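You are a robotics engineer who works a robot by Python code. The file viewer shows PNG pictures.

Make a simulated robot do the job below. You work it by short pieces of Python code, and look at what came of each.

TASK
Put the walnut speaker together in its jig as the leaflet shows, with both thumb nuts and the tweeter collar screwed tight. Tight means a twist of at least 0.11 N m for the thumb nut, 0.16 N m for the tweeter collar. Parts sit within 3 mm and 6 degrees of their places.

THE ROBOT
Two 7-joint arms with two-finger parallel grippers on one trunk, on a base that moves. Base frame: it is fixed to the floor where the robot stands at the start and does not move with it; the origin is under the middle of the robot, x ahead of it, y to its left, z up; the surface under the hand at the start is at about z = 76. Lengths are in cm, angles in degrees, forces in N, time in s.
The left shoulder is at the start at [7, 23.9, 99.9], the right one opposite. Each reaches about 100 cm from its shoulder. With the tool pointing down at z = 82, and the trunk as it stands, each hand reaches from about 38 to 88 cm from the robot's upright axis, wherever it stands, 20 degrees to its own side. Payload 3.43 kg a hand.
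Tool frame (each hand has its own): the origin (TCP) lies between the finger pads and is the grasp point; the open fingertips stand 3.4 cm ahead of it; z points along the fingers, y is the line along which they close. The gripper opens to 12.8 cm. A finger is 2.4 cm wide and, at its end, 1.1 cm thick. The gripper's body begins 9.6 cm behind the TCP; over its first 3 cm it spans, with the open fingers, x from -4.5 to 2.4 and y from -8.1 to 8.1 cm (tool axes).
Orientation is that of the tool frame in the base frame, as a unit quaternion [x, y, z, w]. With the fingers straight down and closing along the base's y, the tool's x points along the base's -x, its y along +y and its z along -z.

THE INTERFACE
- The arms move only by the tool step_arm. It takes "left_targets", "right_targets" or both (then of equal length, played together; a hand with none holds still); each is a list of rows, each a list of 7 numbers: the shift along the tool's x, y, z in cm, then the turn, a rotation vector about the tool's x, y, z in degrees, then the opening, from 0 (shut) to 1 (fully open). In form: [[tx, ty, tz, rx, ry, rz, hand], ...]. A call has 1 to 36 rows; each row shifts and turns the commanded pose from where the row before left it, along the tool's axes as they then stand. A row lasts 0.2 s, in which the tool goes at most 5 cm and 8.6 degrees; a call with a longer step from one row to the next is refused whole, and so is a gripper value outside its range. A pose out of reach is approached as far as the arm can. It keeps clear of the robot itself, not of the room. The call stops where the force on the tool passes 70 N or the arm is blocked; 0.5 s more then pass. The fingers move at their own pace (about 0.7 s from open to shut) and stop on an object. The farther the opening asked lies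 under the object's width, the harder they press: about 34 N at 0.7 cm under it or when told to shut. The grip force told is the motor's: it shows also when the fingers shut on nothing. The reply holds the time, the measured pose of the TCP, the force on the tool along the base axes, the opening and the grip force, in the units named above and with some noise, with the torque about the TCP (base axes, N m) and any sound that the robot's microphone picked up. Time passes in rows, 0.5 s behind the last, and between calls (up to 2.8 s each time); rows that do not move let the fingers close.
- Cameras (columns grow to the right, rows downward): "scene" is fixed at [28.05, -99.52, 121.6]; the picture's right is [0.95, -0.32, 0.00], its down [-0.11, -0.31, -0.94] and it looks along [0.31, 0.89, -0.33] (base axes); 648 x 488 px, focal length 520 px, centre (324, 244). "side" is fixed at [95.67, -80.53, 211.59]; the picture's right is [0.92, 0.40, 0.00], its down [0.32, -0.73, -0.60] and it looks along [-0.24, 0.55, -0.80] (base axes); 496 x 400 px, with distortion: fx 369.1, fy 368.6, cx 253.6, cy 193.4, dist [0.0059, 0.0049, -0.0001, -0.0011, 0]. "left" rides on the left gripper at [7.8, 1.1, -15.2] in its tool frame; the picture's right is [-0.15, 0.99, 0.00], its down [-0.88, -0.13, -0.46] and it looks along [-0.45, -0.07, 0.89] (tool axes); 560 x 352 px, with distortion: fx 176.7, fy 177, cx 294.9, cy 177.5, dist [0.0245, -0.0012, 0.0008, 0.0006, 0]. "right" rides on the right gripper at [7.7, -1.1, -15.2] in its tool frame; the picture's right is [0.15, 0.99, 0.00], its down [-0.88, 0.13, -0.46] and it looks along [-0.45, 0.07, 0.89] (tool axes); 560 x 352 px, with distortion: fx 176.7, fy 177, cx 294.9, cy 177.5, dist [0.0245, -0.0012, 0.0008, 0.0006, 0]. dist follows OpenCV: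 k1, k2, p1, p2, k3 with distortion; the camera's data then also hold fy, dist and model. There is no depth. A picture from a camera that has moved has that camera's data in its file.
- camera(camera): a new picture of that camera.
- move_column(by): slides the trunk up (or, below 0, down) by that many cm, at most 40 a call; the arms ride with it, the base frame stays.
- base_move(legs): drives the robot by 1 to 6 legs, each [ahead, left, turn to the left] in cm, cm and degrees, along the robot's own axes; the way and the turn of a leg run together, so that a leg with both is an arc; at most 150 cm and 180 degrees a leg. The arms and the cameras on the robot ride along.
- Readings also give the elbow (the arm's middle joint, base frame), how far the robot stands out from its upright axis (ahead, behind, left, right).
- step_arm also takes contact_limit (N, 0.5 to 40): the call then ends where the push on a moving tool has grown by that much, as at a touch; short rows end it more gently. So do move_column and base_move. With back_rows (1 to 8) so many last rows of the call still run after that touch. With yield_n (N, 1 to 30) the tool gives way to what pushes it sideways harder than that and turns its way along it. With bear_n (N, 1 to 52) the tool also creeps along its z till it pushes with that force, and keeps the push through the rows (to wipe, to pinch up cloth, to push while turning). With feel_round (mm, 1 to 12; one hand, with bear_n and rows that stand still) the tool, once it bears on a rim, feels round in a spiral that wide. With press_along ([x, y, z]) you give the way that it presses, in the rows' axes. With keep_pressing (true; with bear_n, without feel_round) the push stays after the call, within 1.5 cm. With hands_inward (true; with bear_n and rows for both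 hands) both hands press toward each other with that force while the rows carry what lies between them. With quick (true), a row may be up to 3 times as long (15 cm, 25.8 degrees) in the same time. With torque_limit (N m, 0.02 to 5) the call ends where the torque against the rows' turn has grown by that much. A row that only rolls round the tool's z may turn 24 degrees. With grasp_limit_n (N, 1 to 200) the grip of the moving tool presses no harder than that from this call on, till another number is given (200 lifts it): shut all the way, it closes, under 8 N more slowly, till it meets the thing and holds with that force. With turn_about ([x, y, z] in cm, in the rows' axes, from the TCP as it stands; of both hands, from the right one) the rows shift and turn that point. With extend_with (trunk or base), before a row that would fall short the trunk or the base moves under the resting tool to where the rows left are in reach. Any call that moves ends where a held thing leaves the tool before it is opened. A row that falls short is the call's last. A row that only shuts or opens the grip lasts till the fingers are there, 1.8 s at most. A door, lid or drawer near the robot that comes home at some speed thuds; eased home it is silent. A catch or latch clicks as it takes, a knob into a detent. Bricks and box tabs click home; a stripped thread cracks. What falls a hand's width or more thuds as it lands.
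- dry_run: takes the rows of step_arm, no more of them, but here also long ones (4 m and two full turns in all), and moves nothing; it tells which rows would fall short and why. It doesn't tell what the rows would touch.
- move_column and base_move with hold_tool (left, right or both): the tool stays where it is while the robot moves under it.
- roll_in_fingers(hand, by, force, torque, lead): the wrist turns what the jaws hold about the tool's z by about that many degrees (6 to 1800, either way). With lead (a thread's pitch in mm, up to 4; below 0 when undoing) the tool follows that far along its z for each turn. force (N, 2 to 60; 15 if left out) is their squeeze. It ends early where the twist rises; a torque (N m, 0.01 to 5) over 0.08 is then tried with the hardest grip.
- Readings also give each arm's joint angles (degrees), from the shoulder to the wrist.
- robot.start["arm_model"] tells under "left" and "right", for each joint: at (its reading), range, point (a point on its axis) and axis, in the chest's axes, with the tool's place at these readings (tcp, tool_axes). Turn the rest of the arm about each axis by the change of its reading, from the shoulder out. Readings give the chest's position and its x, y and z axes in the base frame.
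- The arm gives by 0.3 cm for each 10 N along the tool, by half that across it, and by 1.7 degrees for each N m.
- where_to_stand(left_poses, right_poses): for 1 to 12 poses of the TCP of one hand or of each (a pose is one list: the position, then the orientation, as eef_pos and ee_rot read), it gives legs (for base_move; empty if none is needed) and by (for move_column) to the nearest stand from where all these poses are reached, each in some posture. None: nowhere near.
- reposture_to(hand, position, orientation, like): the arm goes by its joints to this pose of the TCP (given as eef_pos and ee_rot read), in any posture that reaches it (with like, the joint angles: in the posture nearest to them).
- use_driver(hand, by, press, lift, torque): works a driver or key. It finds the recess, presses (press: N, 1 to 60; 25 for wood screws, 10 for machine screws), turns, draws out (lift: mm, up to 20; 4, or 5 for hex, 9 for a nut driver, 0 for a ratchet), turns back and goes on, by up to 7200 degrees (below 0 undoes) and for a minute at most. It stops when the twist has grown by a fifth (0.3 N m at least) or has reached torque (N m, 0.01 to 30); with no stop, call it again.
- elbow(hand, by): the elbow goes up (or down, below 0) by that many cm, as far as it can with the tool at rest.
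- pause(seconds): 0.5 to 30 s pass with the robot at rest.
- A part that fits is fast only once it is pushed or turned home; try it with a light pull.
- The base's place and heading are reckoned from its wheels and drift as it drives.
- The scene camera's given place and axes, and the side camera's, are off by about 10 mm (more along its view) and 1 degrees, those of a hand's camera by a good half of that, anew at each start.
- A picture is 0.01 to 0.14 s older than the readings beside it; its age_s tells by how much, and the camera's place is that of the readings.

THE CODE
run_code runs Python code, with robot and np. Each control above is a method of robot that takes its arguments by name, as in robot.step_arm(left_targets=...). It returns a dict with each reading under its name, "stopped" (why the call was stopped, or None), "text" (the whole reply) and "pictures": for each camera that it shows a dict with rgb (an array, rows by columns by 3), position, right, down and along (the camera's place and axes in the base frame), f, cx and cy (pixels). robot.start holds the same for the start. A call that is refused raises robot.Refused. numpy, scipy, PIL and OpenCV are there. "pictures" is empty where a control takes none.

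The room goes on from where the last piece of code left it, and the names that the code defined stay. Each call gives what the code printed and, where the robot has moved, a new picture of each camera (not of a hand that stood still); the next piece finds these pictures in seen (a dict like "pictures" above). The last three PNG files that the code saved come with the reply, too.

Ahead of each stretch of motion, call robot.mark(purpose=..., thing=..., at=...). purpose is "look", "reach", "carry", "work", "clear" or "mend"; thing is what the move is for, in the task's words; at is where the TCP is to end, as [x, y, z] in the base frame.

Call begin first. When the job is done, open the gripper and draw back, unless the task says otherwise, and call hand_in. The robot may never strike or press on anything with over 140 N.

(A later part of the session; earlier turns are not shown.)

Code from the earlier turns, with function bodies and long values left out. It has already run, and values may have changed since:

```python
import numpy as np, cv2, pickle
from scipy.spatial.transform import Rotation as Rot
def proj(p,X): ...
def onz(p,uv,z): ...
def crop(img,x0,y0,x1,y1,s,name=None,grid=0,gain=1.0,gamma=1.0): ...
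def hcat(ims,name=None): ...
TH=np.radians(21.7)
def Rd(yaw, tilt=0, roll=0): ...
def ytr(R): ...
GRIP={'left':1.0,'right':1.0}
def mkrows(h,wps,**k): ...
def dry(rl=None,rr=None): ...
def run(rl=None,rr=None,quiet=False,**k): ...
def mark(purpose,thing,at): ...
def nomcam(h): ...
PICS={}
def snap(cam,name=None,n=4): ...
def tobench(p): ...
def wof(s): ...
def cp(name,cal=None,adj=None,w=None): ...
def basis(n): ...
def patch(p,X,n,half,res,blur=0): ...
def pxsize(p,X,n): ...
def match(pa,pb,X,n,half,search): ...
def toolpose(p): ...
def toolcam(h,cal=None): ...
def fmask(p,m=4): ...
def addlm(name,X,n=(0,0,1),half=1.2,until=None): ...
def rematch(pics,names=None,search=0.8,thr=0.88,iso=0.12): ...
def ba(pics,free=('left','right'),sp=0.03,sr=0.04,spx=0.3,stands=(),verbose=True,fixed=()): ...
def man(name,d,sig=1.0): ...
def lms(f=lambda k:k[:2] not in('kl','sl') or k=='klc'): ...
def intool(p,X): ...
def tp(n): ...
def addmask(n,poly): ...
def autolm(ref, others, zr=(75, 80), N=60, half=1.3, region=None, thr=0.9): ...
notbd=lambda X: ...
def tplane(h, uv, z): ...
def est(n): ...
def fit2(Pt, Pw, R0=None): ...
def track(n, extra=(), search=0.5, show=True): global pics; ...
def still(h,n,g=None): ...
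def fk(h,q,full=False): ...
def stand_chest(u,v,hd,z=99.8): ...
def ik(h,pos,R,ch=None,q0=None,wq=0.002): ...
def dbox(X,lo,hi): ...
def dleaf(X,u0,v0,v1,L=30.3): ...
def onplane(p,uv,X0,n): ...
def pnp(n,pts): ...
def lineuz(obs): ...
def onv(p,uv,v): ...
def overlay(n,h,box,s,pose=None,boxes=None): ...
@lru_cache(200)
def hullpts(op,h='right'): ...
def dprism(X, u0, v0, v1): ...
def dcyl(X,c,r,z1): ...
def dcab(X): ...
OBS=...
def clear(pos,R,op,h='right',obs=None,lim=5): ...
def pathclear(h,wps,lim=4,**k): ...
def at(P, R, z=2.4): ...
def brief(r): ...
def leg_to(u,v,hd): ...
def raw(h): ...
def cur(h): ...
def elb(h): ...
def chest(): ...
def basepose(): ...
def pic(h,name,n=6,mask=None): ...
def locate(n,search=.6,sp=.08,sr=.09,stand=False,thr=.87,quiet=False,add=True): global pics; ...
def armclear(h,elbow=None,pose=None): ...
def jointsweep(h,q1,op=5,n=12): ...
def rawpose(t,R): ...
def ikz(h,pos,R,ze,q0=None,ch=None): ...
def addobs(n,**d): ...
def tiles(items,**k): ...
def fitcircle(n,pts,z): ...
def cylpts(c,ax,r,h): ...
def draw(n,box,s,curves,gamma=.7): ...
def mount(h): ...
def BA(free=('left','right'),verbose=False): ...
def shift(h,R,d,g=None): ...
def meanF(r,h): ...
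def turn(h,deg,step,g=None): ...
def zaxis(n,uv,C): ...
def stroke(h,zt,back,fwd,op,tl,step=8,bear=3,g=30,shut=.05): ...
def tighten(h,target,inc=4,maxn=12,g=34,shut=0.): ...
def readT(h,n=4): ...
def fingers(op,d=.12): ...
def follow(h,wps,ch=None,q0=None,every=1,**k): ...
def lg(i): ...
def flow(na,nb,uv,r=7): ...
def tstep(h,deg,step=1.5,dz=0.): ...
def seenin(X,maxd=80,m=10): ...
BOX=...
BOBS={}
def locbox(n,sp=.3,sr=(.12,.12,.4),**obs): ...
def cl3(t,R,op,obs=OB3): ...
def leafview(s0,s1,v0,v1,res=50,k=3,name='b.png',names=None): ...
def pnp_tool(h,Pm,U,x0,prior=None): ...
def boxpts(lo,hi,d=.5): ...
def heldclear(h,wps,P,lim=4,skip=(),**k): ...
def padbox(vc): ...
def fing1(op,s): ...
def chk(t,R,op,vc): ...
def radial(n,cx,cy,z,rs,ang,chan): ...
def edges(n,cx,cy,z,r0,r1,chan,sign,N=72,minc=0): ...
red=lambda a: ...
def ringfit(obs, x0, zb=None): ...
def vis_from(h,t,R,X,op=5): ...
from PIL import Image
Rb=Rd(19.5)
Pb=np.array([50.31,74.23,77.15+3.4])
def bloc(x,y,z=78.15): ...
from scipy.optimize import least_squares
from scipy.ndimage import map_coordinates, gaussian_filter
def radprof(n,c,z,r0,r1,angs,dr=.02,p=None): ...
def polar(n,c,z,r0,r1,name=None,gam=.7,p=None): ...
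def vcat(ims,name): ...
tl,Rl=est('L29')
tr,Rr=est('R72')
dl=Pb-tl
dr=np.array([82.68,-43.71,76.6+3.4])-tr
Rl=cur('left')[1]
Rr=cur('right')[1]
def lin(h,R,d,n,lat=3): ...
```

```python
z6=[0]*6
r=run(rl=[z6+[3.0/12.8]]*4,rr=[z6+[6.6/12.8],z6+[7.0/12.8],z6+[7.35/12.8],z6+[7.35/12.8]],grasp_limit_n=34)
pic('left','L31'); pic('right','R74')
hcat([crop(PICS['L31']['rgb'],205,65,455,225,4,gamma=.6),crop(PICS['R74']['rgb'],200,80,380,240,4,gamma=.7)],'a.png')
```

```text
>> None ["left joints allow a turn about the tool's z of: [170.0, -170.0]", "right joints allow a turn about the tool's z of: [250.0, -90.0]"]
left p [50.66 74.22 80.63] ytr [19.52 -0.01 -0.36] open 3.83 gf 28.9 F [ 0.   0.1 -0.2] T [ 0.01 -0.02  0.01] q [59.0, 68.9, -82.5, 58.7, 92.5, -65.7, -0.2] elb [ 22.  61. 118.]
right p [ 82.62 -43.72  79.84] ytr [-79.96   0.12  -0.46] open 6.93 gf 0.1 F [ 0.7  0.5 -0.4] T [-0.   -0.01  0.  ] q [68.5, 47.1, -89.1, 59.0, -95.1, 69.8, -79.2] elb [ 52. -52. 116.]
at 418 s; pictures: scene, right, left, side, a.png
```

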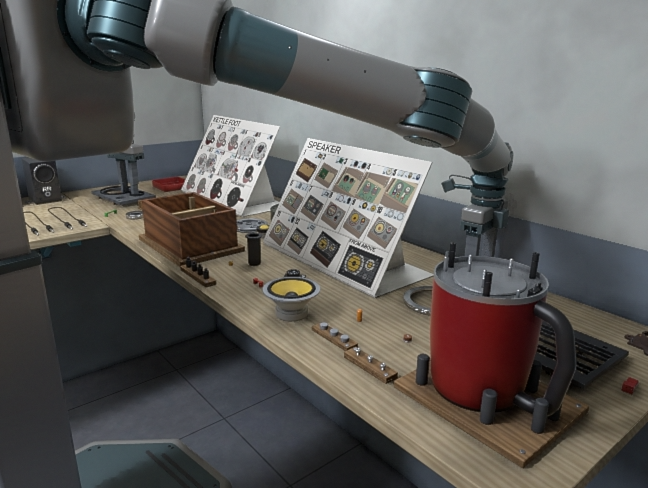

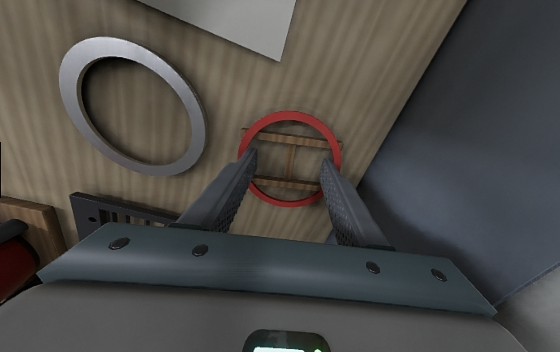

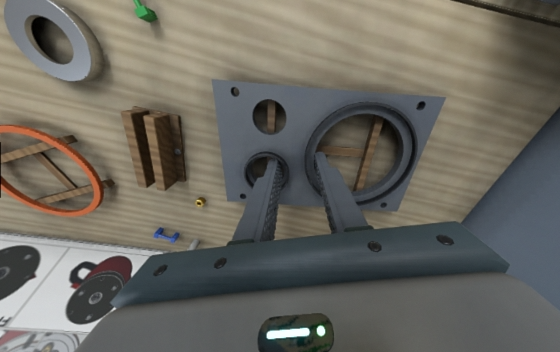

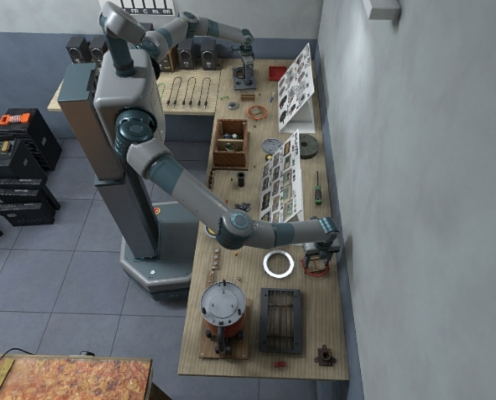

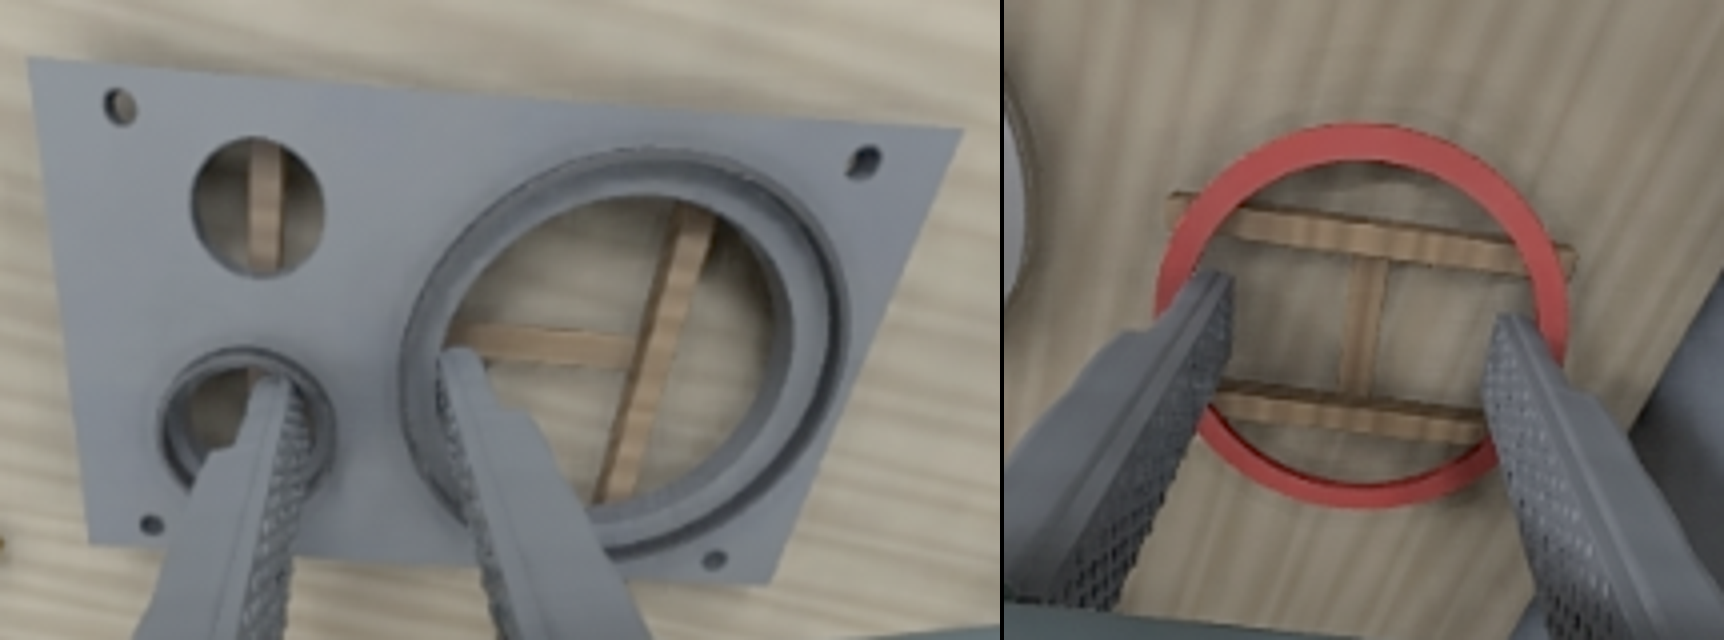

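```python
BM={k:np.r_[v,0.] for k,v in dict(hNR=(-5.59,-8.48),hNL=(-5.59,8.48),hFL=(5.59,8.48),hFR=(5.59,-8.48),cNR=(-6.42,-10.39),cNL=(-6.42,10.39),cFL=(6.42,10.39),cFR=(6.42,-10.39)).items()}
g0=dict(hNR=(235,91.3),hNL=(420.7,105.4),hFL=(383.5,204.7),hFR=(242.8,196),cNR=(211.8,79),cNL=(445.5,97),cFL=(398,211),cFR=(227,200.7))
tiles([('L31',np.array(v,float)) for v in g0.values()],s=16,r=7,per=4,name='a.png')
```

```text
at 418 s; pictures: a.png
```

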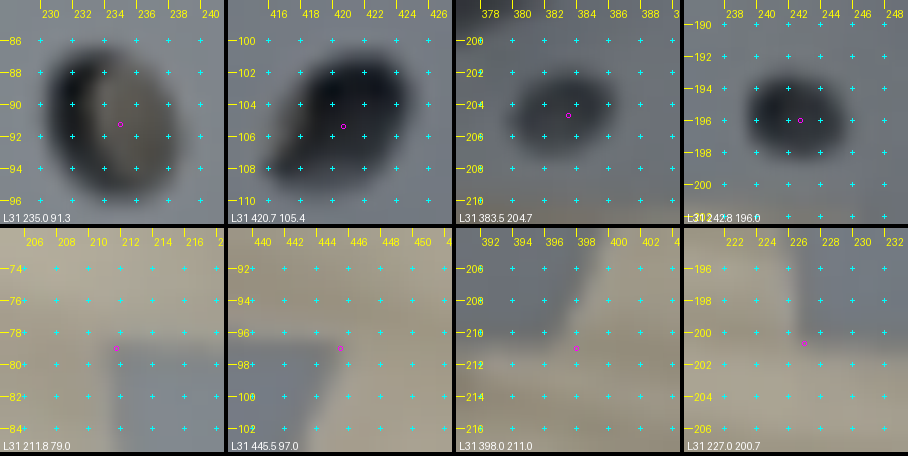

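```python
U0=dict(hNR=(234.6,91.1),hNL=(420.4,105.1),hFL=(383.1,204.5),hFR=(242.6,195.8),cNR=(211.3,78.5),cNL=(445.7,96.6),cFL=(397.2,210.5),cFR=(226.7,200.6))
def pose_in_tool(h,M,U,R0,t0):
    tc=toolcam(h); X=np.array([M[k] for k in U]); u=np.array([U[k] for k in U],float)
    f=lambda x:(proj(tc,(Rot.from_rotvec(x[3:],degrees=True)*R0).apply(X)+x[:3])-u).ravel()
    s=least_squares(f,np.r_[t0,0,0,0]); x=s.x; print('res',np.abs(s.fun).max().round(2),s.fun.std().round(2)); return x[:3],Rot.from_rotvec(x[3:],degrees=True)*R0
tB,RB=pose_in_tool('left',BM,U0,Rb.inv()*Rot.from_euler('z',6.4,degrees=True),Rb.inv().apply(bloc(0,0)-Pb))
print(tB,RB.as_matrix().round(4))
# cabinet target: top of baffle flush with rim
CABc=np.array([45.12+0.05,18.04,87.1]); CABR=Rot.from_euler('z',-0.4,degrees=True)
def toolfor(c,Rc,tB,RB):
    R=Rc*RB.inv(); return c-R.apply(tB),R
tT,RT=toolfor(CABc,CABR,tB,RB); print(tT,ytr(RT))
```

```text
res 0.56 0.23
[0.997 2.581 2.351] [[-0.976 -0.216 -0.003]
 [-0.216  0.976 -0.006]
 [ 0.004 -0.005 -1.   ]]
[46.676 15.736 89.468] [12.064  0.154 -0.329]
at 418 s; pictures: none, as the robot has not moved
```

```python
t,R=cur('left'); t2,R2=cur('right')
wl=[(t+[0,0,5],R,None),(np.array([48.5,55,95.]),Rd(17),None),(tT+[0,4,5.0],RT,None),(tT+[0,0,2.3],RT,None)]
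Pbaf=RB.apply(boxpts([-6.42,-10.39,-1.1],[6.42,10.39,0],.7))+tB
print(heldclear('left',wl,Pbaf,rad=3), pathclear('left',wl,rad=3))
A_=np.radians(np.arange(0,360,6)); Pgas=np.array([[5.42*np.cos(a),5.42*np.sin(a),2.9] for a in A_])
wr=[(t2+[0,0,3],R2,None),(t2+[-1,-1.5,12],R2,None),(np.array([72,-45.5,97.]),Rd(-78),None),(np.array([57,-40,98.]),Rd(-55),None),(np.array([55,-15,98.]),Rd(-15),None)]
print(heldclear('right',wr,Pgas,rad=3), pathclear('right',wr,rad=3)); follow('right',wr,rad=3,every=4)
rl=mkrows('left',wl,rad=3,v=3.5); rr=mkrows('right',wr,rad=3,v=3.5); print(len(rl),len(rr),GRIP); dry(rl,rr)
```

```text
{'wallL': (3.6, [-38.0, 81.0, -80.0]), 'table': (-154.0, [-38.0, 81.0, -80.0]), 'cab': (1.2, [47.0, 16.0, 92.0])} {'table': (-184.4, 'wrist', [-38.0, 81.0, -80.0]), 'strutK': (-2.6, 'wrist', [2.0, 69.0, 2.0]), 'cab': (3.5, 'finger', [47.0, 16.0, 92.0])}
{'table': (-151.8, [-89.0, -29.0, -79.0]), 'woofer': (1.1, [38.0, -42.0, 63.0]), 'leafS': (3.3, [67.0, -44.0, 97.0])} {'table': (-182.8, 'wrist', [-89.0, -29.0, -79.0]), 'woofer': (-0.5, 'cam', [46.0, -43.0, 70.0])}
0 [-89. -29. -78.] [ 67.  46. -89.  56. -95.  69. -80.] e0.0 [ -61.  -42. -114.] {'table': -195.5}
4 [-86. -31. -63.] [  55.   30.  -85.   22.  -89.   62. -102.] e0.0 [ -60.  -32. -105.] {'table': -186.0}
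8 [-74. -32. -51.] [  44.   23.  -85.   10.  -84.   62. -109.] e1.9 [-55. -28. -98.] {'table': -179.0, 'strutS': 7.4}
12 [-62. -33. -39.] [  33.   21.  -88.   10.  -80.   58. -108.] e6.6 [-49. -29. -92.] {'table': -173.6, 'strutS': 4.9}
16 [-51. -34. -27.] [  23.   18.  -91.   10.  -78.   53. -107.] e13.8 [-42. -28. -89.] {'table': -169.7, 'strutS': 1.2}
20 [-39. -35. -16.] [  15.   15.  -93.   10.  -76.   48. -106.] e23.0 [-36. -28. -86.] {'table': -167.3, 'strutS': -2.9}
24 [-27. -37.  -4.] [   8.   13.  -95.   10.  -75.   43. -104.] e34.0 [-31. -28. -85.] {'table': -166.0, 'strutS': -4.2}
28 [-16. -38.   8.] [   2.   11.  -96.   10.  -76.   40. -103.] e46.4 [-26. -28. -84.] {'table': -165.5, 'strutS': -4.2}
32 [ -4. -39.  20.] [  -3.    9.  -96.   10.  -77.   37. -102.] e59.8 [-22. -28. -84.] {'table': -165.4, 'strutS': -4.3}
36 [  8. -40.  32.] [  -7.    8.  -98.   10.  -77.   35. -102.] e74.0 [-19. -28. -85.] {'table': -165.7, 'strutS': -4.4}
40 [ 19. -41.  44.] [ -10.    6.  -99.   10.  -76.   34. -101.] e88.9 [-17. -28. -85.] {'table': -166.0, 'strutS': -4.5}
44 [ 31. -42.  56.] [ -13.    5. -100.   10.  -77.   32. -101.] e104.3 [-14. -28. -85.] {'table': -166.5, 'strutS': -4.5}
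48 [ 43. -43.  67.] [ -15.    5. -100.   10.  -78.   32. -101.] e120.1 [-12. -28. -86.] {'table': -166.9, 'strutS': -4.6, 'woofer': 7.3}
52 [ 54. -44.  79.] [ -17.    4. -101.   10.  -79.   31. -101.] e136.1 [-11. -28. -86.] {'table': -167.4, 'strutS': -4.7, 'woofer': 1.5}
56 [ 66. -45.  91.] [ -19.    3. -102.   10.  -80.   31. -103.] e152.4 [-10. -28. -87.] {'table': -167.8, 'leafS': 7.6, 'strutS': -4.8, 'woofer': -0.9}
60 [ 63. -42.  98.] [ -17.    3. -101.   10.  -81.   31. -118.] e158.1 [-11. -27. -86.] {'table': -167.4, 'strutS': -5.4, 'woofer': -2.8}
64 [ 56. -29.  98.] [ -15.    1.  -96.   10.  -78.   32. -136.] e156.2 [-12. -25. -86.] {'table': -167.0, 'strutS': -7.5, 'thermo': 7.0, 'woofer': -7.8}
68 [ 55. -15.  98.] [ -15.   -2.  -90.   10.  -74.   32. -149.] e156.1 [-12. -23. -86.] {'table': -167.0, 'strutS': -11.1, 'thermo': 3.1, 'woofer': 3.1}
70 83 {'left': 0.234375, 'right': 0.5742187499999999}
Traceback (most recent call last):
  File "code209", line 9, in <module>
    rl=mkrows('left',wl,rad=3,v=3.5); rr=mkrows('right',wr,rad=3,v=3.5); print(len(rl),len(rr),GRIP); dry(rl,rr)
                                                                                                      ~~~^^^^^^^
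Refused: the rows must be a list of 1 to 36 entries
at 418 s; pictures: none, as the robot has not moved
```

```python
import re
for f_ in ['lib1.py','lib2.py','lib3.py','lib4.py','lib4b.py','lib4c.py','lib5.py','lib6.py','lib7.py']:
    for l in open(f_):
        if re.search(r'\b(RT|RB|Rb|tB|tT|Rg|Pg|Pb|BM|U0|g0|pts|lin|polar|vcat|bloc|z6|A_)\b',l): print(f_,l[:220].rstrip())
import types
names=set()
for k_,v_ in list(globals().items()):
    if isinstance(v_,types.FunctionType):
        def walk(c):
            names.update(c.co_names)
            for x in c.co_consts:
                if isinstance(x,types.CodeType): walk(x)
        walk(v_.__code__)
for v_ in OBS.values(): walk(v_.__code__)
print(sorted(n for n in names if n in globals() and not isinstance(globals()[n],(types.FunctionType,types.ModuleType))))
```

```text
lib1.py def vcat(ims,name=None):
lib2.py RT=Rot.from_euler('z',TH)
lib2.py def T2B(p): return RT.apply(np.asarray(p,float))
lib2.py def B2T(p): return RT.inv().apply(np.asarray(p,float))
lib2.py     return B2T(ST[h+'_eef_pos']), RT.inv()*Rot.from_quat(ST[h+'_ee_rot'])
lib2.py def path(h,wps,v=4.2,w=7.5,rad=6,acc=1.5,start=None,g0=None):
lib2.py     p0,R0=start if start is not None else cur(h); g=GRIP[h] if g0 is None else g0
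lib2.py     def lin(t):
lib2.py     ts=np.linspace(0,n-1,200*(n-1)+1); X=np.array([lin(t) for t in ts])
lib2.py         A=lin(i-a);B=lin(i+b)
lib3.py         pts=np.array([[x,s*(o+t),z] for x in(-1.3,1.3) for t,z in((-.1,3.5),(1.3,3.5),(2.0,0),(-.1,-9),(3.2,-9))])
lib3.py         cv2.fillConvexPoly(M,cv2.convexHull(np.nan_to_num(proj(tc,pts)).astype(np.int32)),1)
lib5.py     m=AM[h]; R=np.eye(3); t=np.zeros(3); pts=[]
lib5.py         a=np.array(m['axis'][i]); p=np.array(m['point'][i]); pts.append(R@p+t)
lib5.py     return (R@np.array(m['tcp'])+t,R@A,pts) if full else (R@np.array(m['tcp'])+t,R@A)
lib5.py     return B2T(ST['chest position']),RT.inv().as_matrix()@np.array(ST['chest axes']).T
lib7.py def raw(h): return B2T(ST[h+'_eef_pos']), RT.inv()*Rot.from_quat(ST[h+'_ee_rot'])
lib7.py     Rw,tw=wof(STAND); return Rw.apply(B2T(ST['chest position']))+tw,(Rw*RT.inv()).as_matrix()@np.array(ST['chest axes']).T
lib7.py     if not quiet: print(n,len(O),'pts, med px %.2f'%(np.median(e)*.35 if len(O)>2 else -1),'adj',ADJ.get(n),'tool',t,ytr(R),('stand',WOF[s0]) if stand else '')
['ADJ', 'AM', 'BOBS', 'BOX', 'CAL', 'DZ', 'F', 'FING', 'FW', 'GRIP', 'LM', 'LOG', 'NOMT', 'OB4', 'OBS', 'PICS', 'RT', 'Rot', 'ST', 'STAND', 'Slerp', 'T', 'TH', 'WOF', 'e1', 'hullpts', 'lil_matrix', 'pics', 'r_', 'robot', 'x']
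at 418 s; pictures: none, as the robot has not moved
```

```python
RTb=RT; RT=Rot.from_euler('z',TH)
t,R=cur('left'); t2,R2=cur('right'); print(t,t2,ytr(R),ytr(R2))
wl=[(t+[0,0,5],R,None),(np.array([48.5,55,95.]),Rd(17),None),(tT+[0,4,5.0],RTb,None),(tT+[0,0,2.3],RTb,None)]
print(heldclear('left',wl,Pbaf,rad=3), pathclear('left',wl,rad=3))
wr=[(t2+[0,0,3],R2,None),(t2+[-1,-1.5,12],R2,None),(np.array([72,-45.5,97.]),Rd(-78),None),(np.array([57,-40,98.]),Rd(-55),None),(np.array([55,-15,98.]),Rd(-15),None)]
print(heldclear('right',wr,Pgas,rad=3), pathclear('right',wr,rad=3)); follow('right',wr,rad=3,every=4)
rl=mkrows('left',wl,rad=3,v=3.5); rr=mkrows('right',wr,rad=3,v=3.5); print(len(rl),len(rr),GRIP); dry(rl,rr)
```

```text
[50.663 74.222 80.63 ] [ 82.619 -43.717  79.84 ] [19.52  -0.014 -0.362] [-79.959   0.123  -0.456]
{'table': (1.8, [51.0, 74.0, 81.0]), 'cab': (1.2, [47.0, 16.0, 92.0])} {'table': (1.9, 'finger', [51.0, 74.0, 81.0]), 'cab': (3.5, 'finger', [47.0, 16.0, 92.0])}
{'wall': (3.5, [83.0, -44.0, 81.0]), 'table': (1.6, [83.0, -44.0, 81.0]), 'leafS': (3.3, [67.0, -44.0, 97.0])} {'wall': (1.2, 'body', [83.0, -44.0, 81.0]), 'table': (1.1, 'finger', [83.0, -44.0, 81.0]), 'leafS': (2.1, 'cam', [82.0, -44.0, 85.0])}
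0 [ 83. -44.  81.] [ 69.  47. -89.  60. -95.  71. -79.] e0.0 [ 52. -52. 116.] {'wall': 5.0, 'leafS': 6.4}
4 [ 77. -45.  95.] [ 79.  62. -88.  85. -95.  82. -70.] e0.0 [ 47. -60. 123.] {}
8 [ 62. -42.  98.] [ 80.  76. -88. 118. -96.  84. -67.] e0.0 [ 38. -66. 125.] {}
12 [ 56. -28.  98.] [ 80.  63. -89. 133. -98.  88. -66.] e0.0 [ 46. -61. 123.] {}
16 [ 55. -15.  98.] [ 81.  42. -90. 131. -99.  90. -68.] e0.0 [ 56. -49. 122.] {}
21 20 {'left': 0.234375, 'right': 0.5742187499999999}
21 rows: every row is in reach
at 418 s; pictures: scene, side
```

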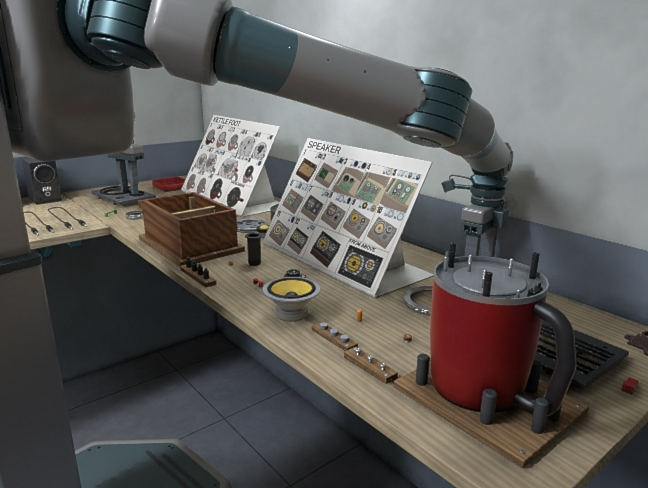

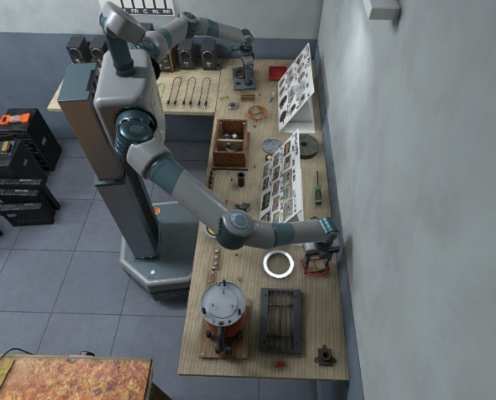

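```python
mark('carry','baffle',tT)
r=run(rl=[shift('left',R,np.array([0,0,d])) for d in (.5,1,1)],rr=[shift('right',R2,np.array([0,0,d])) for d in (.5,1,1)])
pic('left','L32'); pic('right','R75')
hcat([crop(PICS['L32']['rgb'],205,65,455,225,4,gamma=.6),crop(PICS['R75']['rgb'],200,80,380,240,4,gamma=.7)],'a.png')
print({k:np.round(flow('L31','L32',np.array(v)),2) for k,v in U0.items() if k[0]=='h'})
```

```text
>> None ["left joints allow a turn about the tool's z of: [170.0, -170.0]", "right joints allow a turn about the tool's z of: [250.0, -90.0]"]
left p [50.52 74.08 82.89] ytr [19.52 -0.05 -0.47] open 3.83 gf 27.8 F [-0.4  0.1 -0.8] T [-0.03 -0.04  0.01] q [60.6, 70.9, -81.7, 61.8, 91.6, -68.1, 1.2] elb [ 21.  61. 119.]
right p [ 82.65 -43.67  82.48] ytr [-79.96   0.07  -0.36] open 6.93 gf 0.1 F [ 0.4 -0.5 -0.2] T [-0.01 -0.01 -0.03] q [70.5, 48.7, -88.8, 62.0, -95.2, 72.1, -77.8] elb [ 52. -53. 117.]
{'hNR': array([-0.95,  0.17]), 'hNL': array([0.39, 0.05]), 'hFL': array([-0.02, -0.12]), 'hFR': array([-0.02, -0.09])}
at 419 s; pictures: scene, right, left, side, a.png
```

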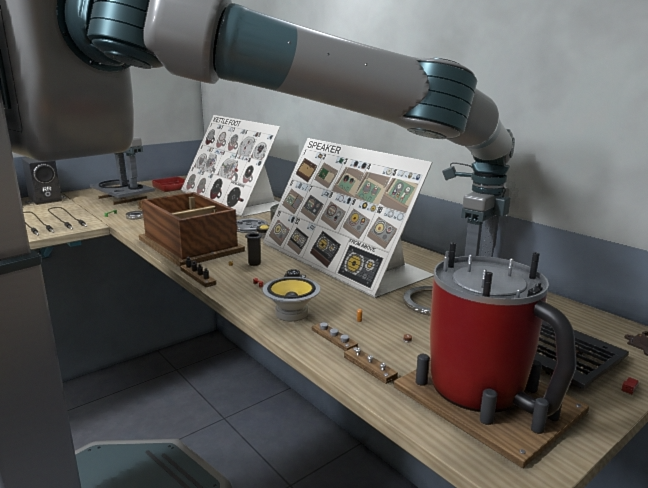

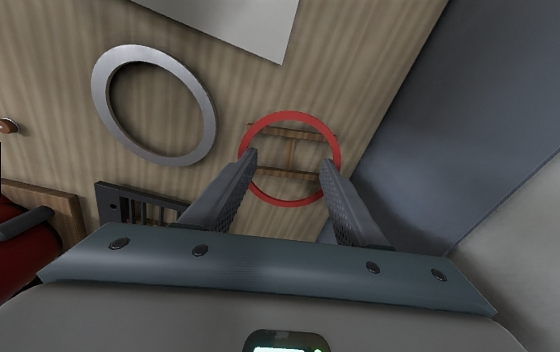

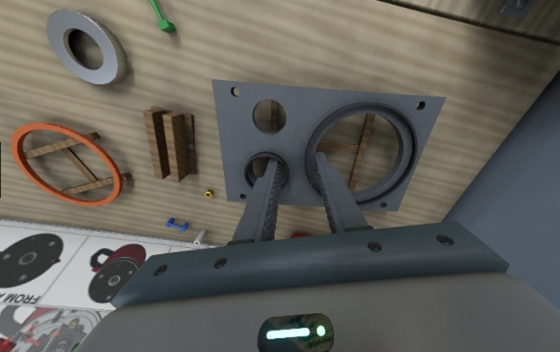

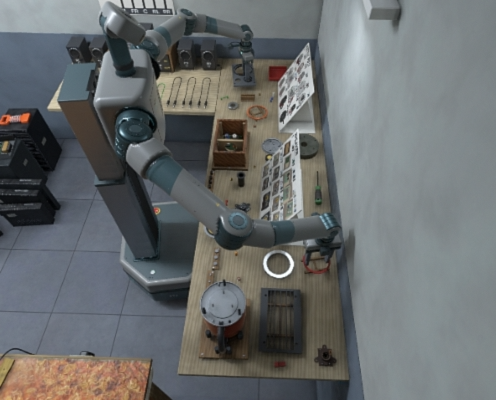

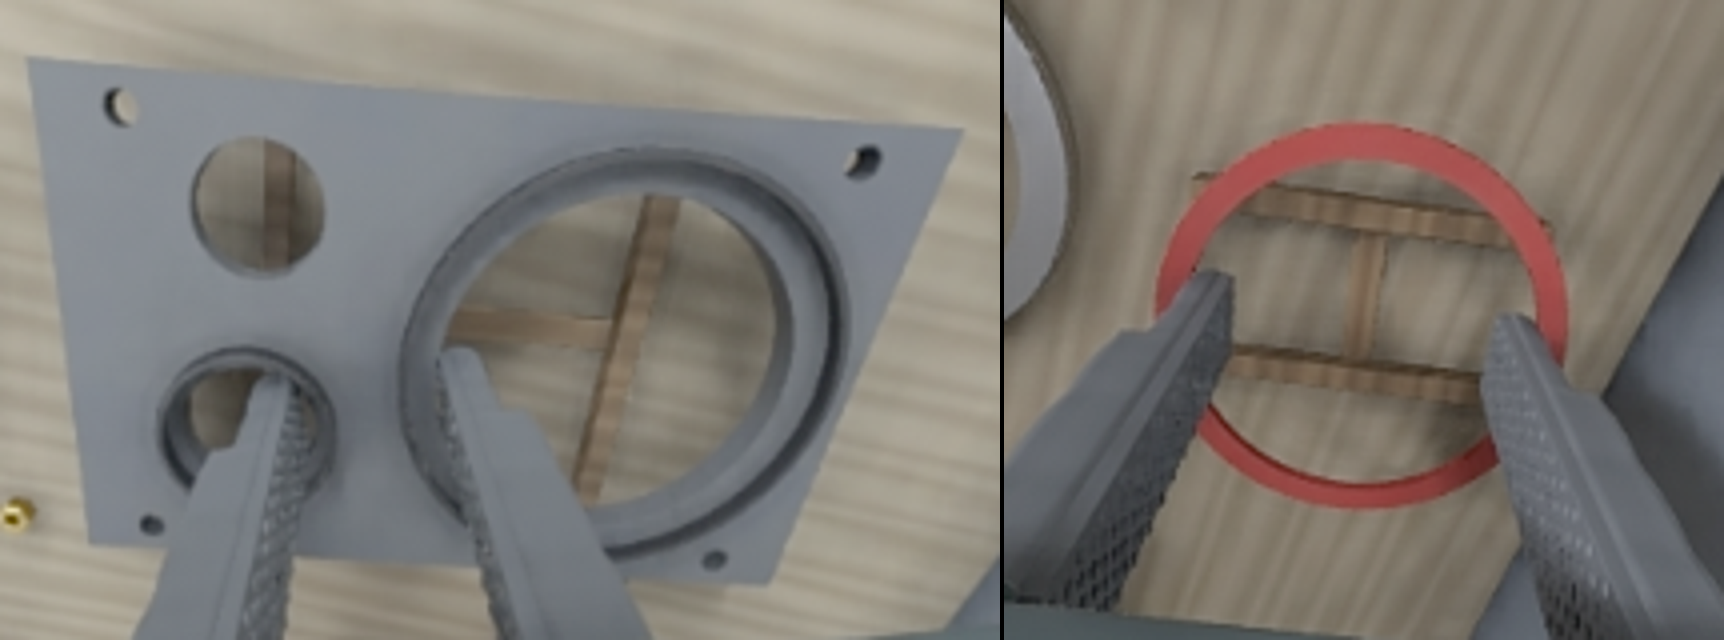

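```python
t,R=cur('left'); t2,R2=cur('right')
wl=[(t+[0,0,4],R,None),(np.array([48.5,55,95.]),Rd(17),None),(tT+[0,4,5.0],RTb,None),(tT+[0,0,2.3],RTb,None)]
wr=[(t2+[-1,-1.5,9.5],R2,None),(np.array([72,-45.5,97.]),Rd(-78),None),(np.array([57,-40,98.]),Rd(-55),None),(np.array([55,-15,98.]),Rd(-15),None)]
print(heldclear('left',wl,Pbaf,rad=3),heldclear('right',wr,Pgas,rad=3), pathclear('right',wr,rad=3))
rl=mkrows('left',wl,rad=3,v=3.5); rr=mkrows('right',wr,rad=3,v=3.5)
r=run(rl=rl,rr=rr)
pic('left','L33'); pic('right','R76'); locate('L33',sp=.12); locate('R76',sp=.12)
crop(PICS['L33']['rgb'],180,50,480,230,6,'a.png',gamma=.7,grid=10)
```

```text
{'cab': (1.2, [47.0, 16.0, 92.0])} {'wall': (3.5, [83.0, -44.0, 83.0]), 'leafS': (3.3, [68.0, -44.0, 97.0])} {'wall': (1.3, 'body', [83.0, -44.0, 83.0]), 'table': (3.8, 'finger', [83.0, -44.0, 83.0]), 'leafS': (2.0, 'cam', [82.0, -44.0, 86.0])}
>> None ["left joints allow a turn about the tool's z of: [280.0, -80.0]", "right joints allow a turn about the tool's z of: [240.0, -100.0]"]
left p [46.43 15.83 91.94] ytr [11.91  0.26 -0.32] open 3.83 gf 27.9 F [ 0.3 -0.1 -1.1] T [-0.06 -0.03  0.  ] q [66.6, 39.4, -84.6, 135.3, 69.9, -95.6, 97.7] elb [ 41.  49. 114.]
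right p [ 54.84 -15.16  98.  ] ytr [-15.27   0.24   0.22] open 6.93 gf 0.2 F [-0.3  0.1 -0.4] T [ 0.02 -0.02  0.  ] q [82.3, 42.9, -90.6, 132.0, -98.5, 89.4, -67.3] elb [ 55. -49. 123.]
L33 70 pts, med px 0.31 adj [ 0.103 -0.109  0.069  0.002 -0.012  0.016] tool [46.545 15.858 91.889] [11.82   0.39  -0.329] 
R76 28 pts, med px 0.23 adj [-0.134  0.026 -0.014  0.071  0.027 -0.034] tool [ 54.99  -15.178  98.05 ] [-15.272   0.293   0.192]
at 424 s; pictures: scene, right, left, side, a.png
```

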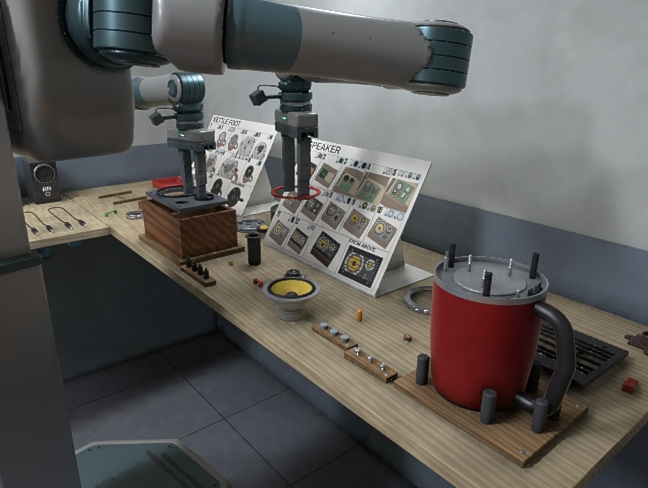

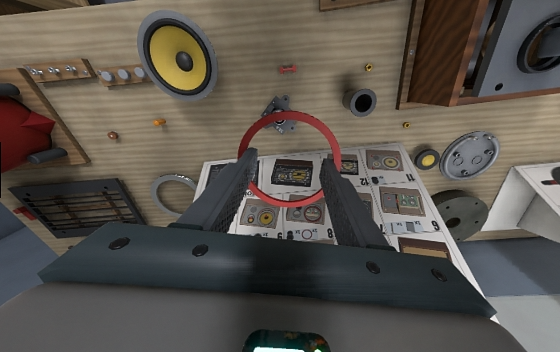

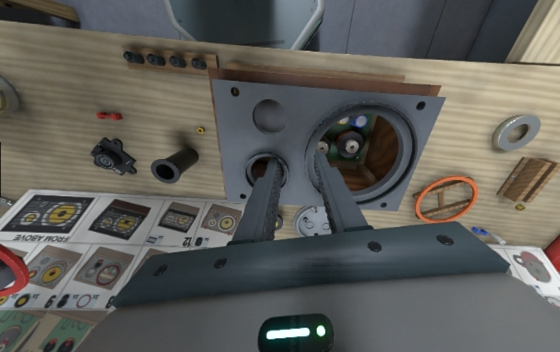

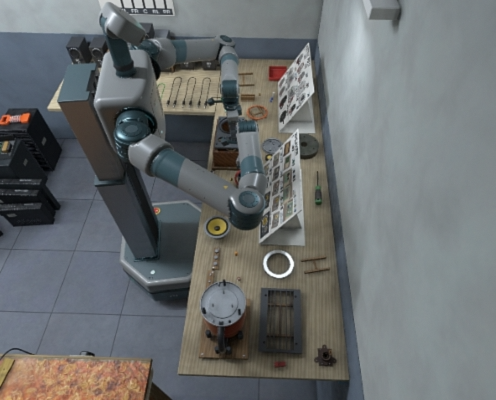

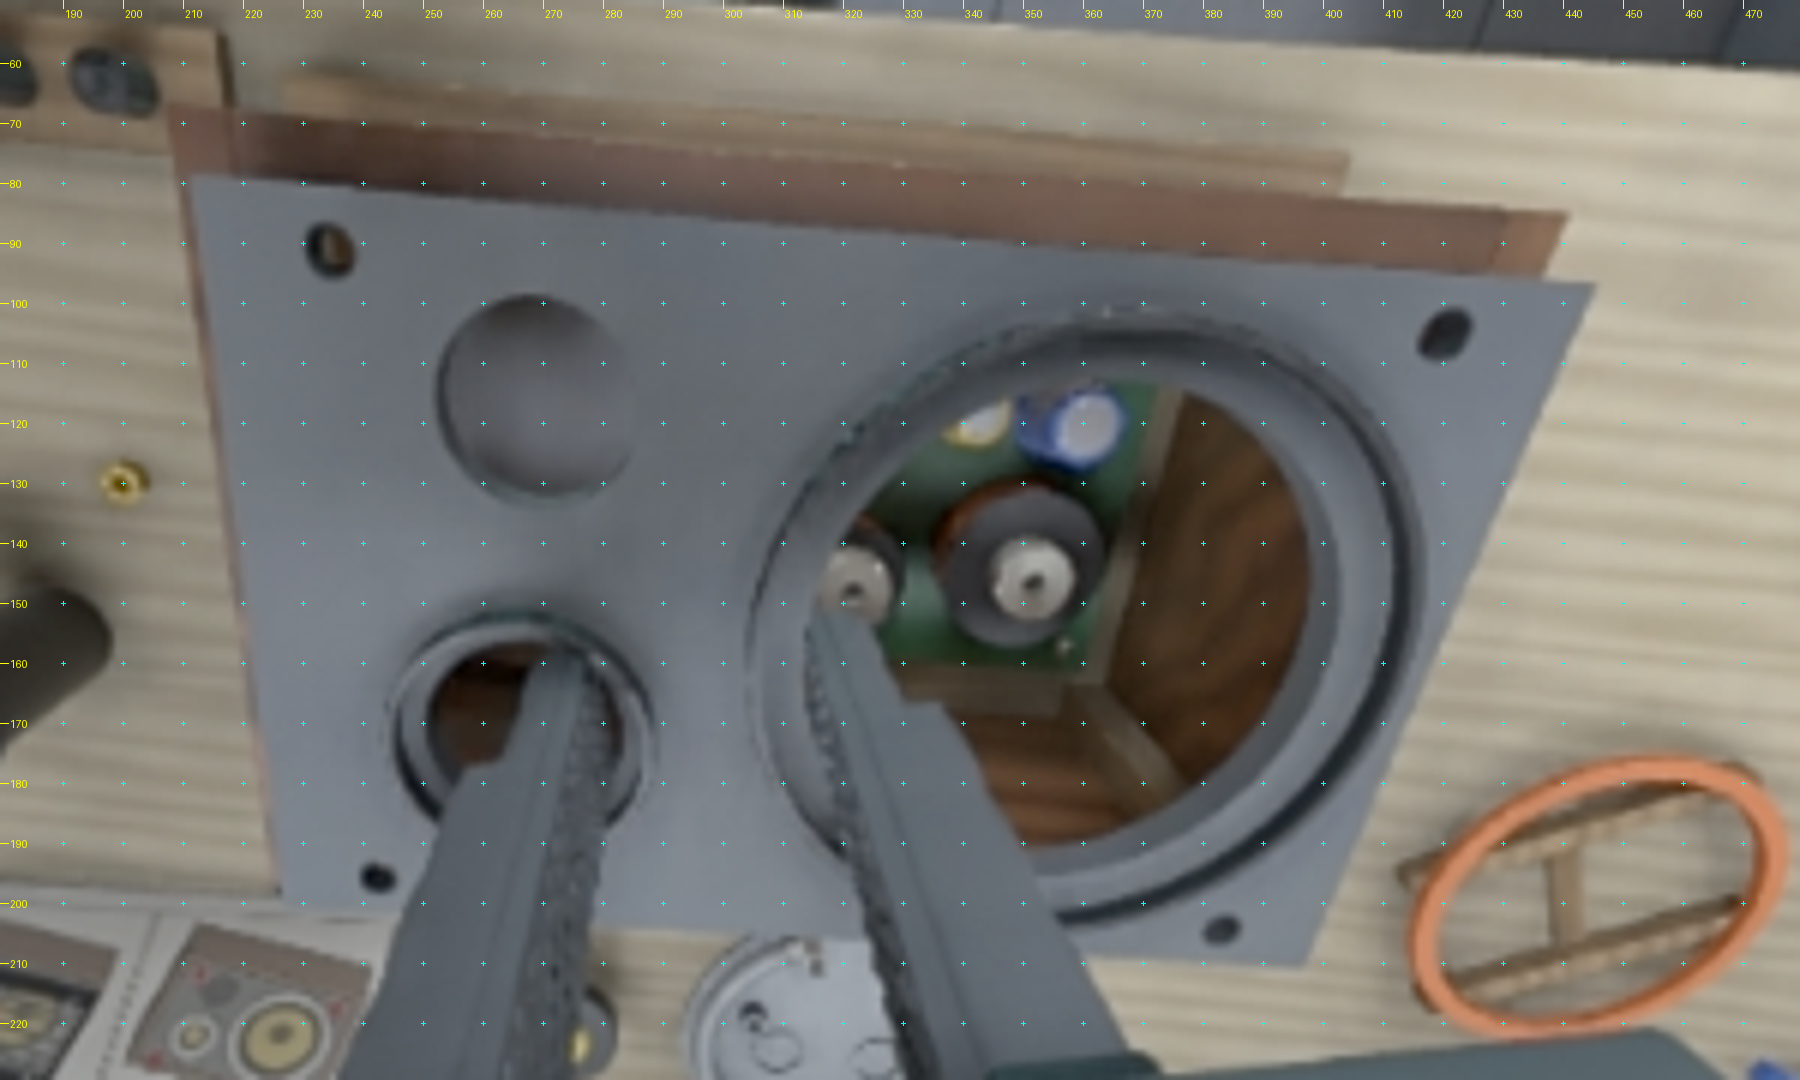

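```python
BOX['boxNR']=np.array([37.59,6.60,87.1])
ks=['NL','NR','BT','boxNL','boxNR','boxFR']
for k in ks: print(k,proj(cp('L33'),BOX[k]).round(1))
tiles([('L33',proj(cp('L33'),BOX[k])) for k in ks]+[('L33',np.array(U0[k])) for k in ['cNR','cNL','cFL','cFR']],s=14,r=9,per=5,name='a.png')
print({k:BOBS[k] for k in list(BOBS)[-6:]})
```

```text
NL [352.4 146.4]
NR [322.2 148.1]
BT [361.2 120. ]
boxNL [441.3  84.2]
boxNR [206.7  66.8]
boxFR [225.4 196.9]
{'R65': {'NL': (385.8, 201), 'boxNRi': (173.6, 148.6)}, 'R66': {'NL': (390.5, 209), 'boxNRi': (171.9, 137.5)}, 'R67': {'NL': (390.5, 208.8), 'boxNRi': (172.6, 137.9)}, 'R70': {'NL': (399.8, 208.3), 'boxNRi': (186.3, 134.9)}, 'L27': {'NL': (342.9, 134.4), 'NR': (317.8, 141.2), 'BT': (344.9, 111.5), 'boxNL': (395.6, 71.4), 'boxNLi': (386.5, 81.7), 'boxFL': (385.1, 176.6), 'boxFLi': (379, 172.2), 'boxNRi': (228.8, 107.7), 'boxFRi': (252.7, 188.7)}, 'L29': {'rhNR': (244.4, 88.5), 'rhNL': (405.4, 102.3), 'rhFL': (374.5, 191.7), 'rcNR': (224.6, 77.7), 'rcNL': (427.0, 94.9), 'rcFL': (386.6, 197.9), 'rcFR': (234.6, 187.4)}}
at 424 s; pictures: a.png
```

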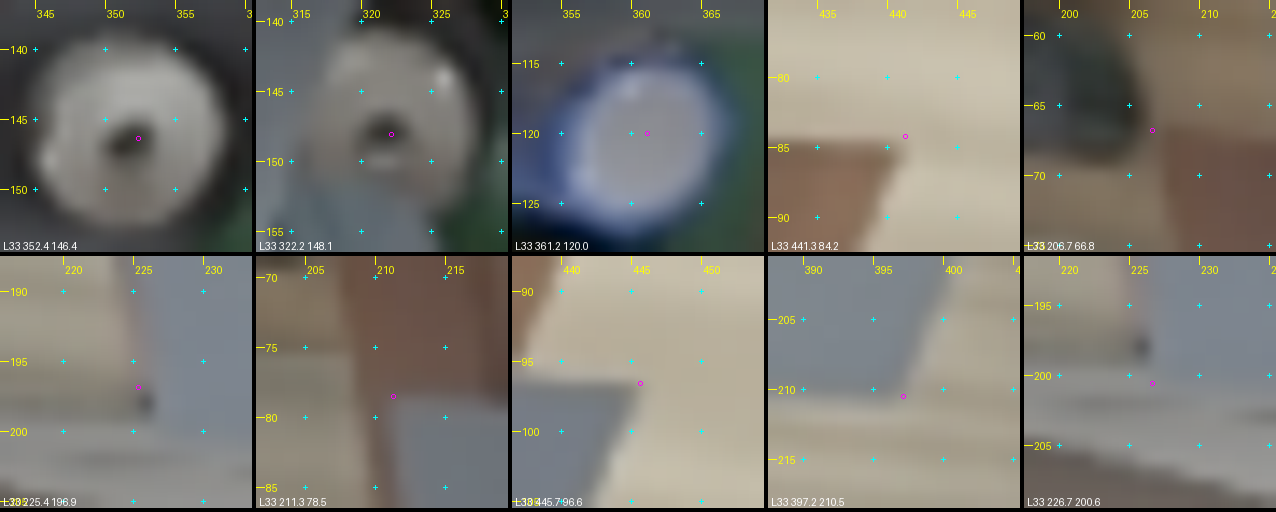

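```python
BOX['boxNR']=np.array([37.594,6.626,87.1])
t,R=locbox('L33',sp=.2,NL=(352.1,146.5),NR=(321.9,148.2),BT=(361.0,120.5),boxNL=(441.4,84.5),boxNR=(206.8,66.5),boxFR=(225.2,196.7))
c=R.apply(tB)+t; print('baffle centre',c,(R*RB).as_euler('xyz',degrees=True))
for k in ['cNR','cNL','cFL','cFR']: print(k,(R*RB).apply(BM[k]+[0,0,-1.1])+c)
for k in ['boxNRi','boxNLi','boxFLi','boxFRi']: print(k,BOX[k])
```

```text
L33 adj [ 0.11 -0.09  0.05 -0.02 -0.01  0.16] res {'NL': [0.1, 0.0], 'NR': [0.1, -0.0], 'BT': [0.1, -0.3], 'boxNL': [-0.1, 0.1], 'boxNR': [0.0, 0.1], 'boxFR': [-0.2, 0.1]} tool [46.548 15.887 91.872] [11.96   0.386 -0.352]
baffle centre [45.056 18.195 89.499] [ 0.028 -0.232 -0.504]
cNR [38.55   7.862 88.368]
cNL [38.732 28.641 88.378]
cFL [51.572 28.528 88.43 ]
cFR [51.389  7.749 88.42 ]
boxNRi [38.608  7.572 87.063]
boxNLi [38.715 28.543 87.128]
boxFLi [51.667 28.454 87.122]
boxFRi [51.492  7.59  87.135]
at 424 s; pictures: none, as the robot has not moved
```

```python
R=cur('left')[1]
rows=lin('left',R,[0.07,-0.14,-1.05],3,lat=2); rows[0][5]=-0.1
r=run(rl=rows,contact_limit=5)
pic('left','L34'); locate('L34',sp=.12)
tiles([('L34',proj(cp('L34'),BOX[k])) for k in ks]+[('L34',np.array(U0[k])) for k in ['cNR','cNL','cFL','cFR']],s=14,r=9,per=5,name='a.png')
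```

```text
>> None ["left joints allow a turn about the tool's z of: [280.0, -80.0]"]
left p [46.57 15.64 90.77] ytr [11.91  0.3  -0.21] open 3.83 gf 27.9 F [-0.9 -0.5 -1.7] T [ 0.   -0.02  0.04] q [65.5, 39.1, -85.4, 134.4, 68.3, -95.1, 97.2] elb [ 40.  49. 112.]
L34 64 pts, med px 0.30 adj [ 0.04   0.013  0.027  0.086 -0.     0.002] tool [46.667 15.673 90.791] [11.744  0.359 -0.245]
at 425 s; pictures: scene, left, side, a.png
```

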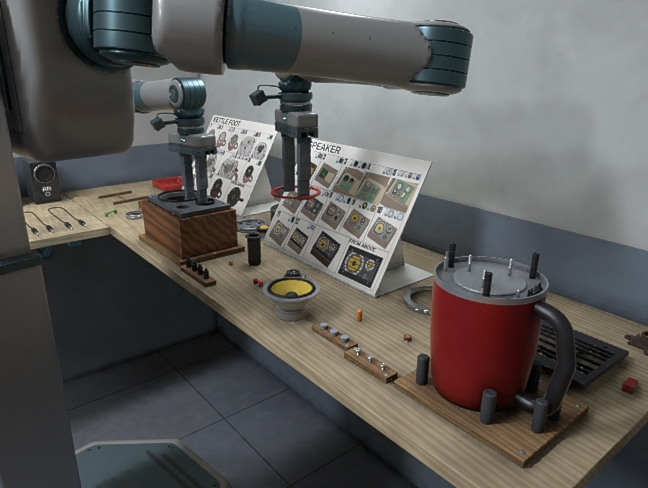

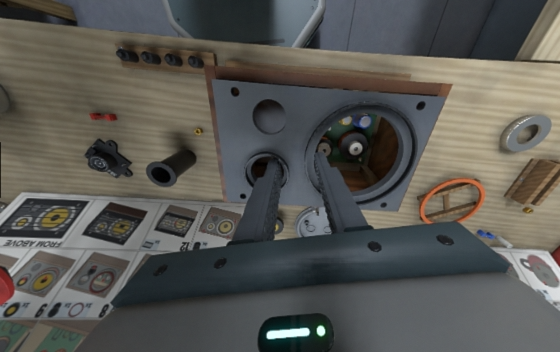

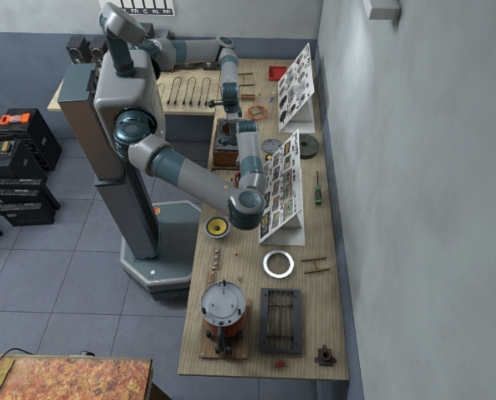

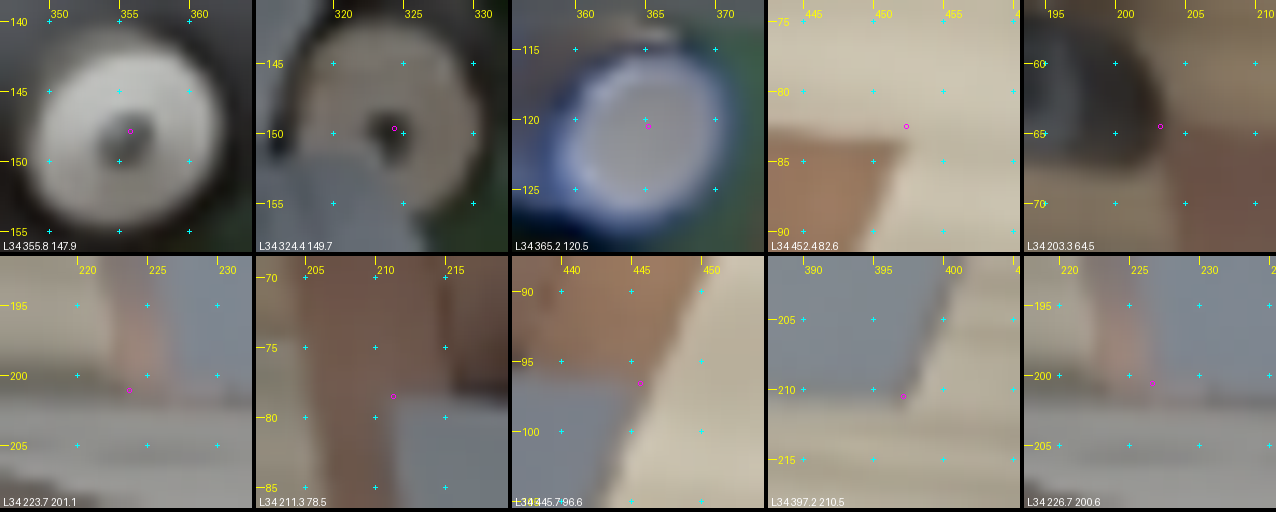

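```python
t,R=locbox('L34',sp=.2,NL=(355.7,148.4),NR=(324.2,149.9),BT=(365.0,121.0),boxNL=(452.5,83.6),boxNR=(203.2,64.4),boxFR=(223.4,201.5))
c=R.apply(tB)+t; print('baffle centre',c,(R*RB).as_euler('xyz',degrees=True))
```

```text
L34 adj [ 0.01  0.03 -0.01  0.04 -0.01  0.19] res {'NL': [0.0, -0.0], 'NR': [0.1, 0.2], 'BT': [0.2, 0.1], 'boxNL': [-0.1, -0.1], 'boxNR': [-0.1, 0.1], 'boxFR': [-0.1, -0.2]} tool [46.635 15.7   90.752] [11.932  0.357 -0.29 ]
baffle centre [45.143 18.011 88.382] [ 0.082 -0.19  -0.533]
at 425 s; pictures: none, as the robot has not moved
```

```python
mark('work','baffle',tT)
rows=[[0,0,0,0,0,-0.13,GRIP['left']]]+still('left',5)
r=run(rl=rows,bear_n=8); print([l for l in r['text'].split('\n') if 'heard' in l or 'mean' in l])
pic('left','L35')
crop(PICS['L35']['rgb'],180,50,480,230,6,'a.png',gamma=.7,grid=10)
```

```text
>> None ["left joints allow a turn about the tool's z of: [280.0, -80.0]", 'heard: snap']
left p [46.65 15.82 89.51] ytr [12.16  0.15 -0.29] open 3.83 gf 28.5 F [0.9 1.6 2.2] T [ 0.2   0.26 -0.13] q [64.2, 39.2, -86.0, 133.5, 66.7, -94.3, 96.8] elb [ 40.  49. 112.]
['left_mean force: [-0.33, 0.97, -0.25]', 'right_mean force: [-0.01, 0.1, 0.0]', 'heard: snap']
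at 426 s; pictures: scene, left, side, a.png
```

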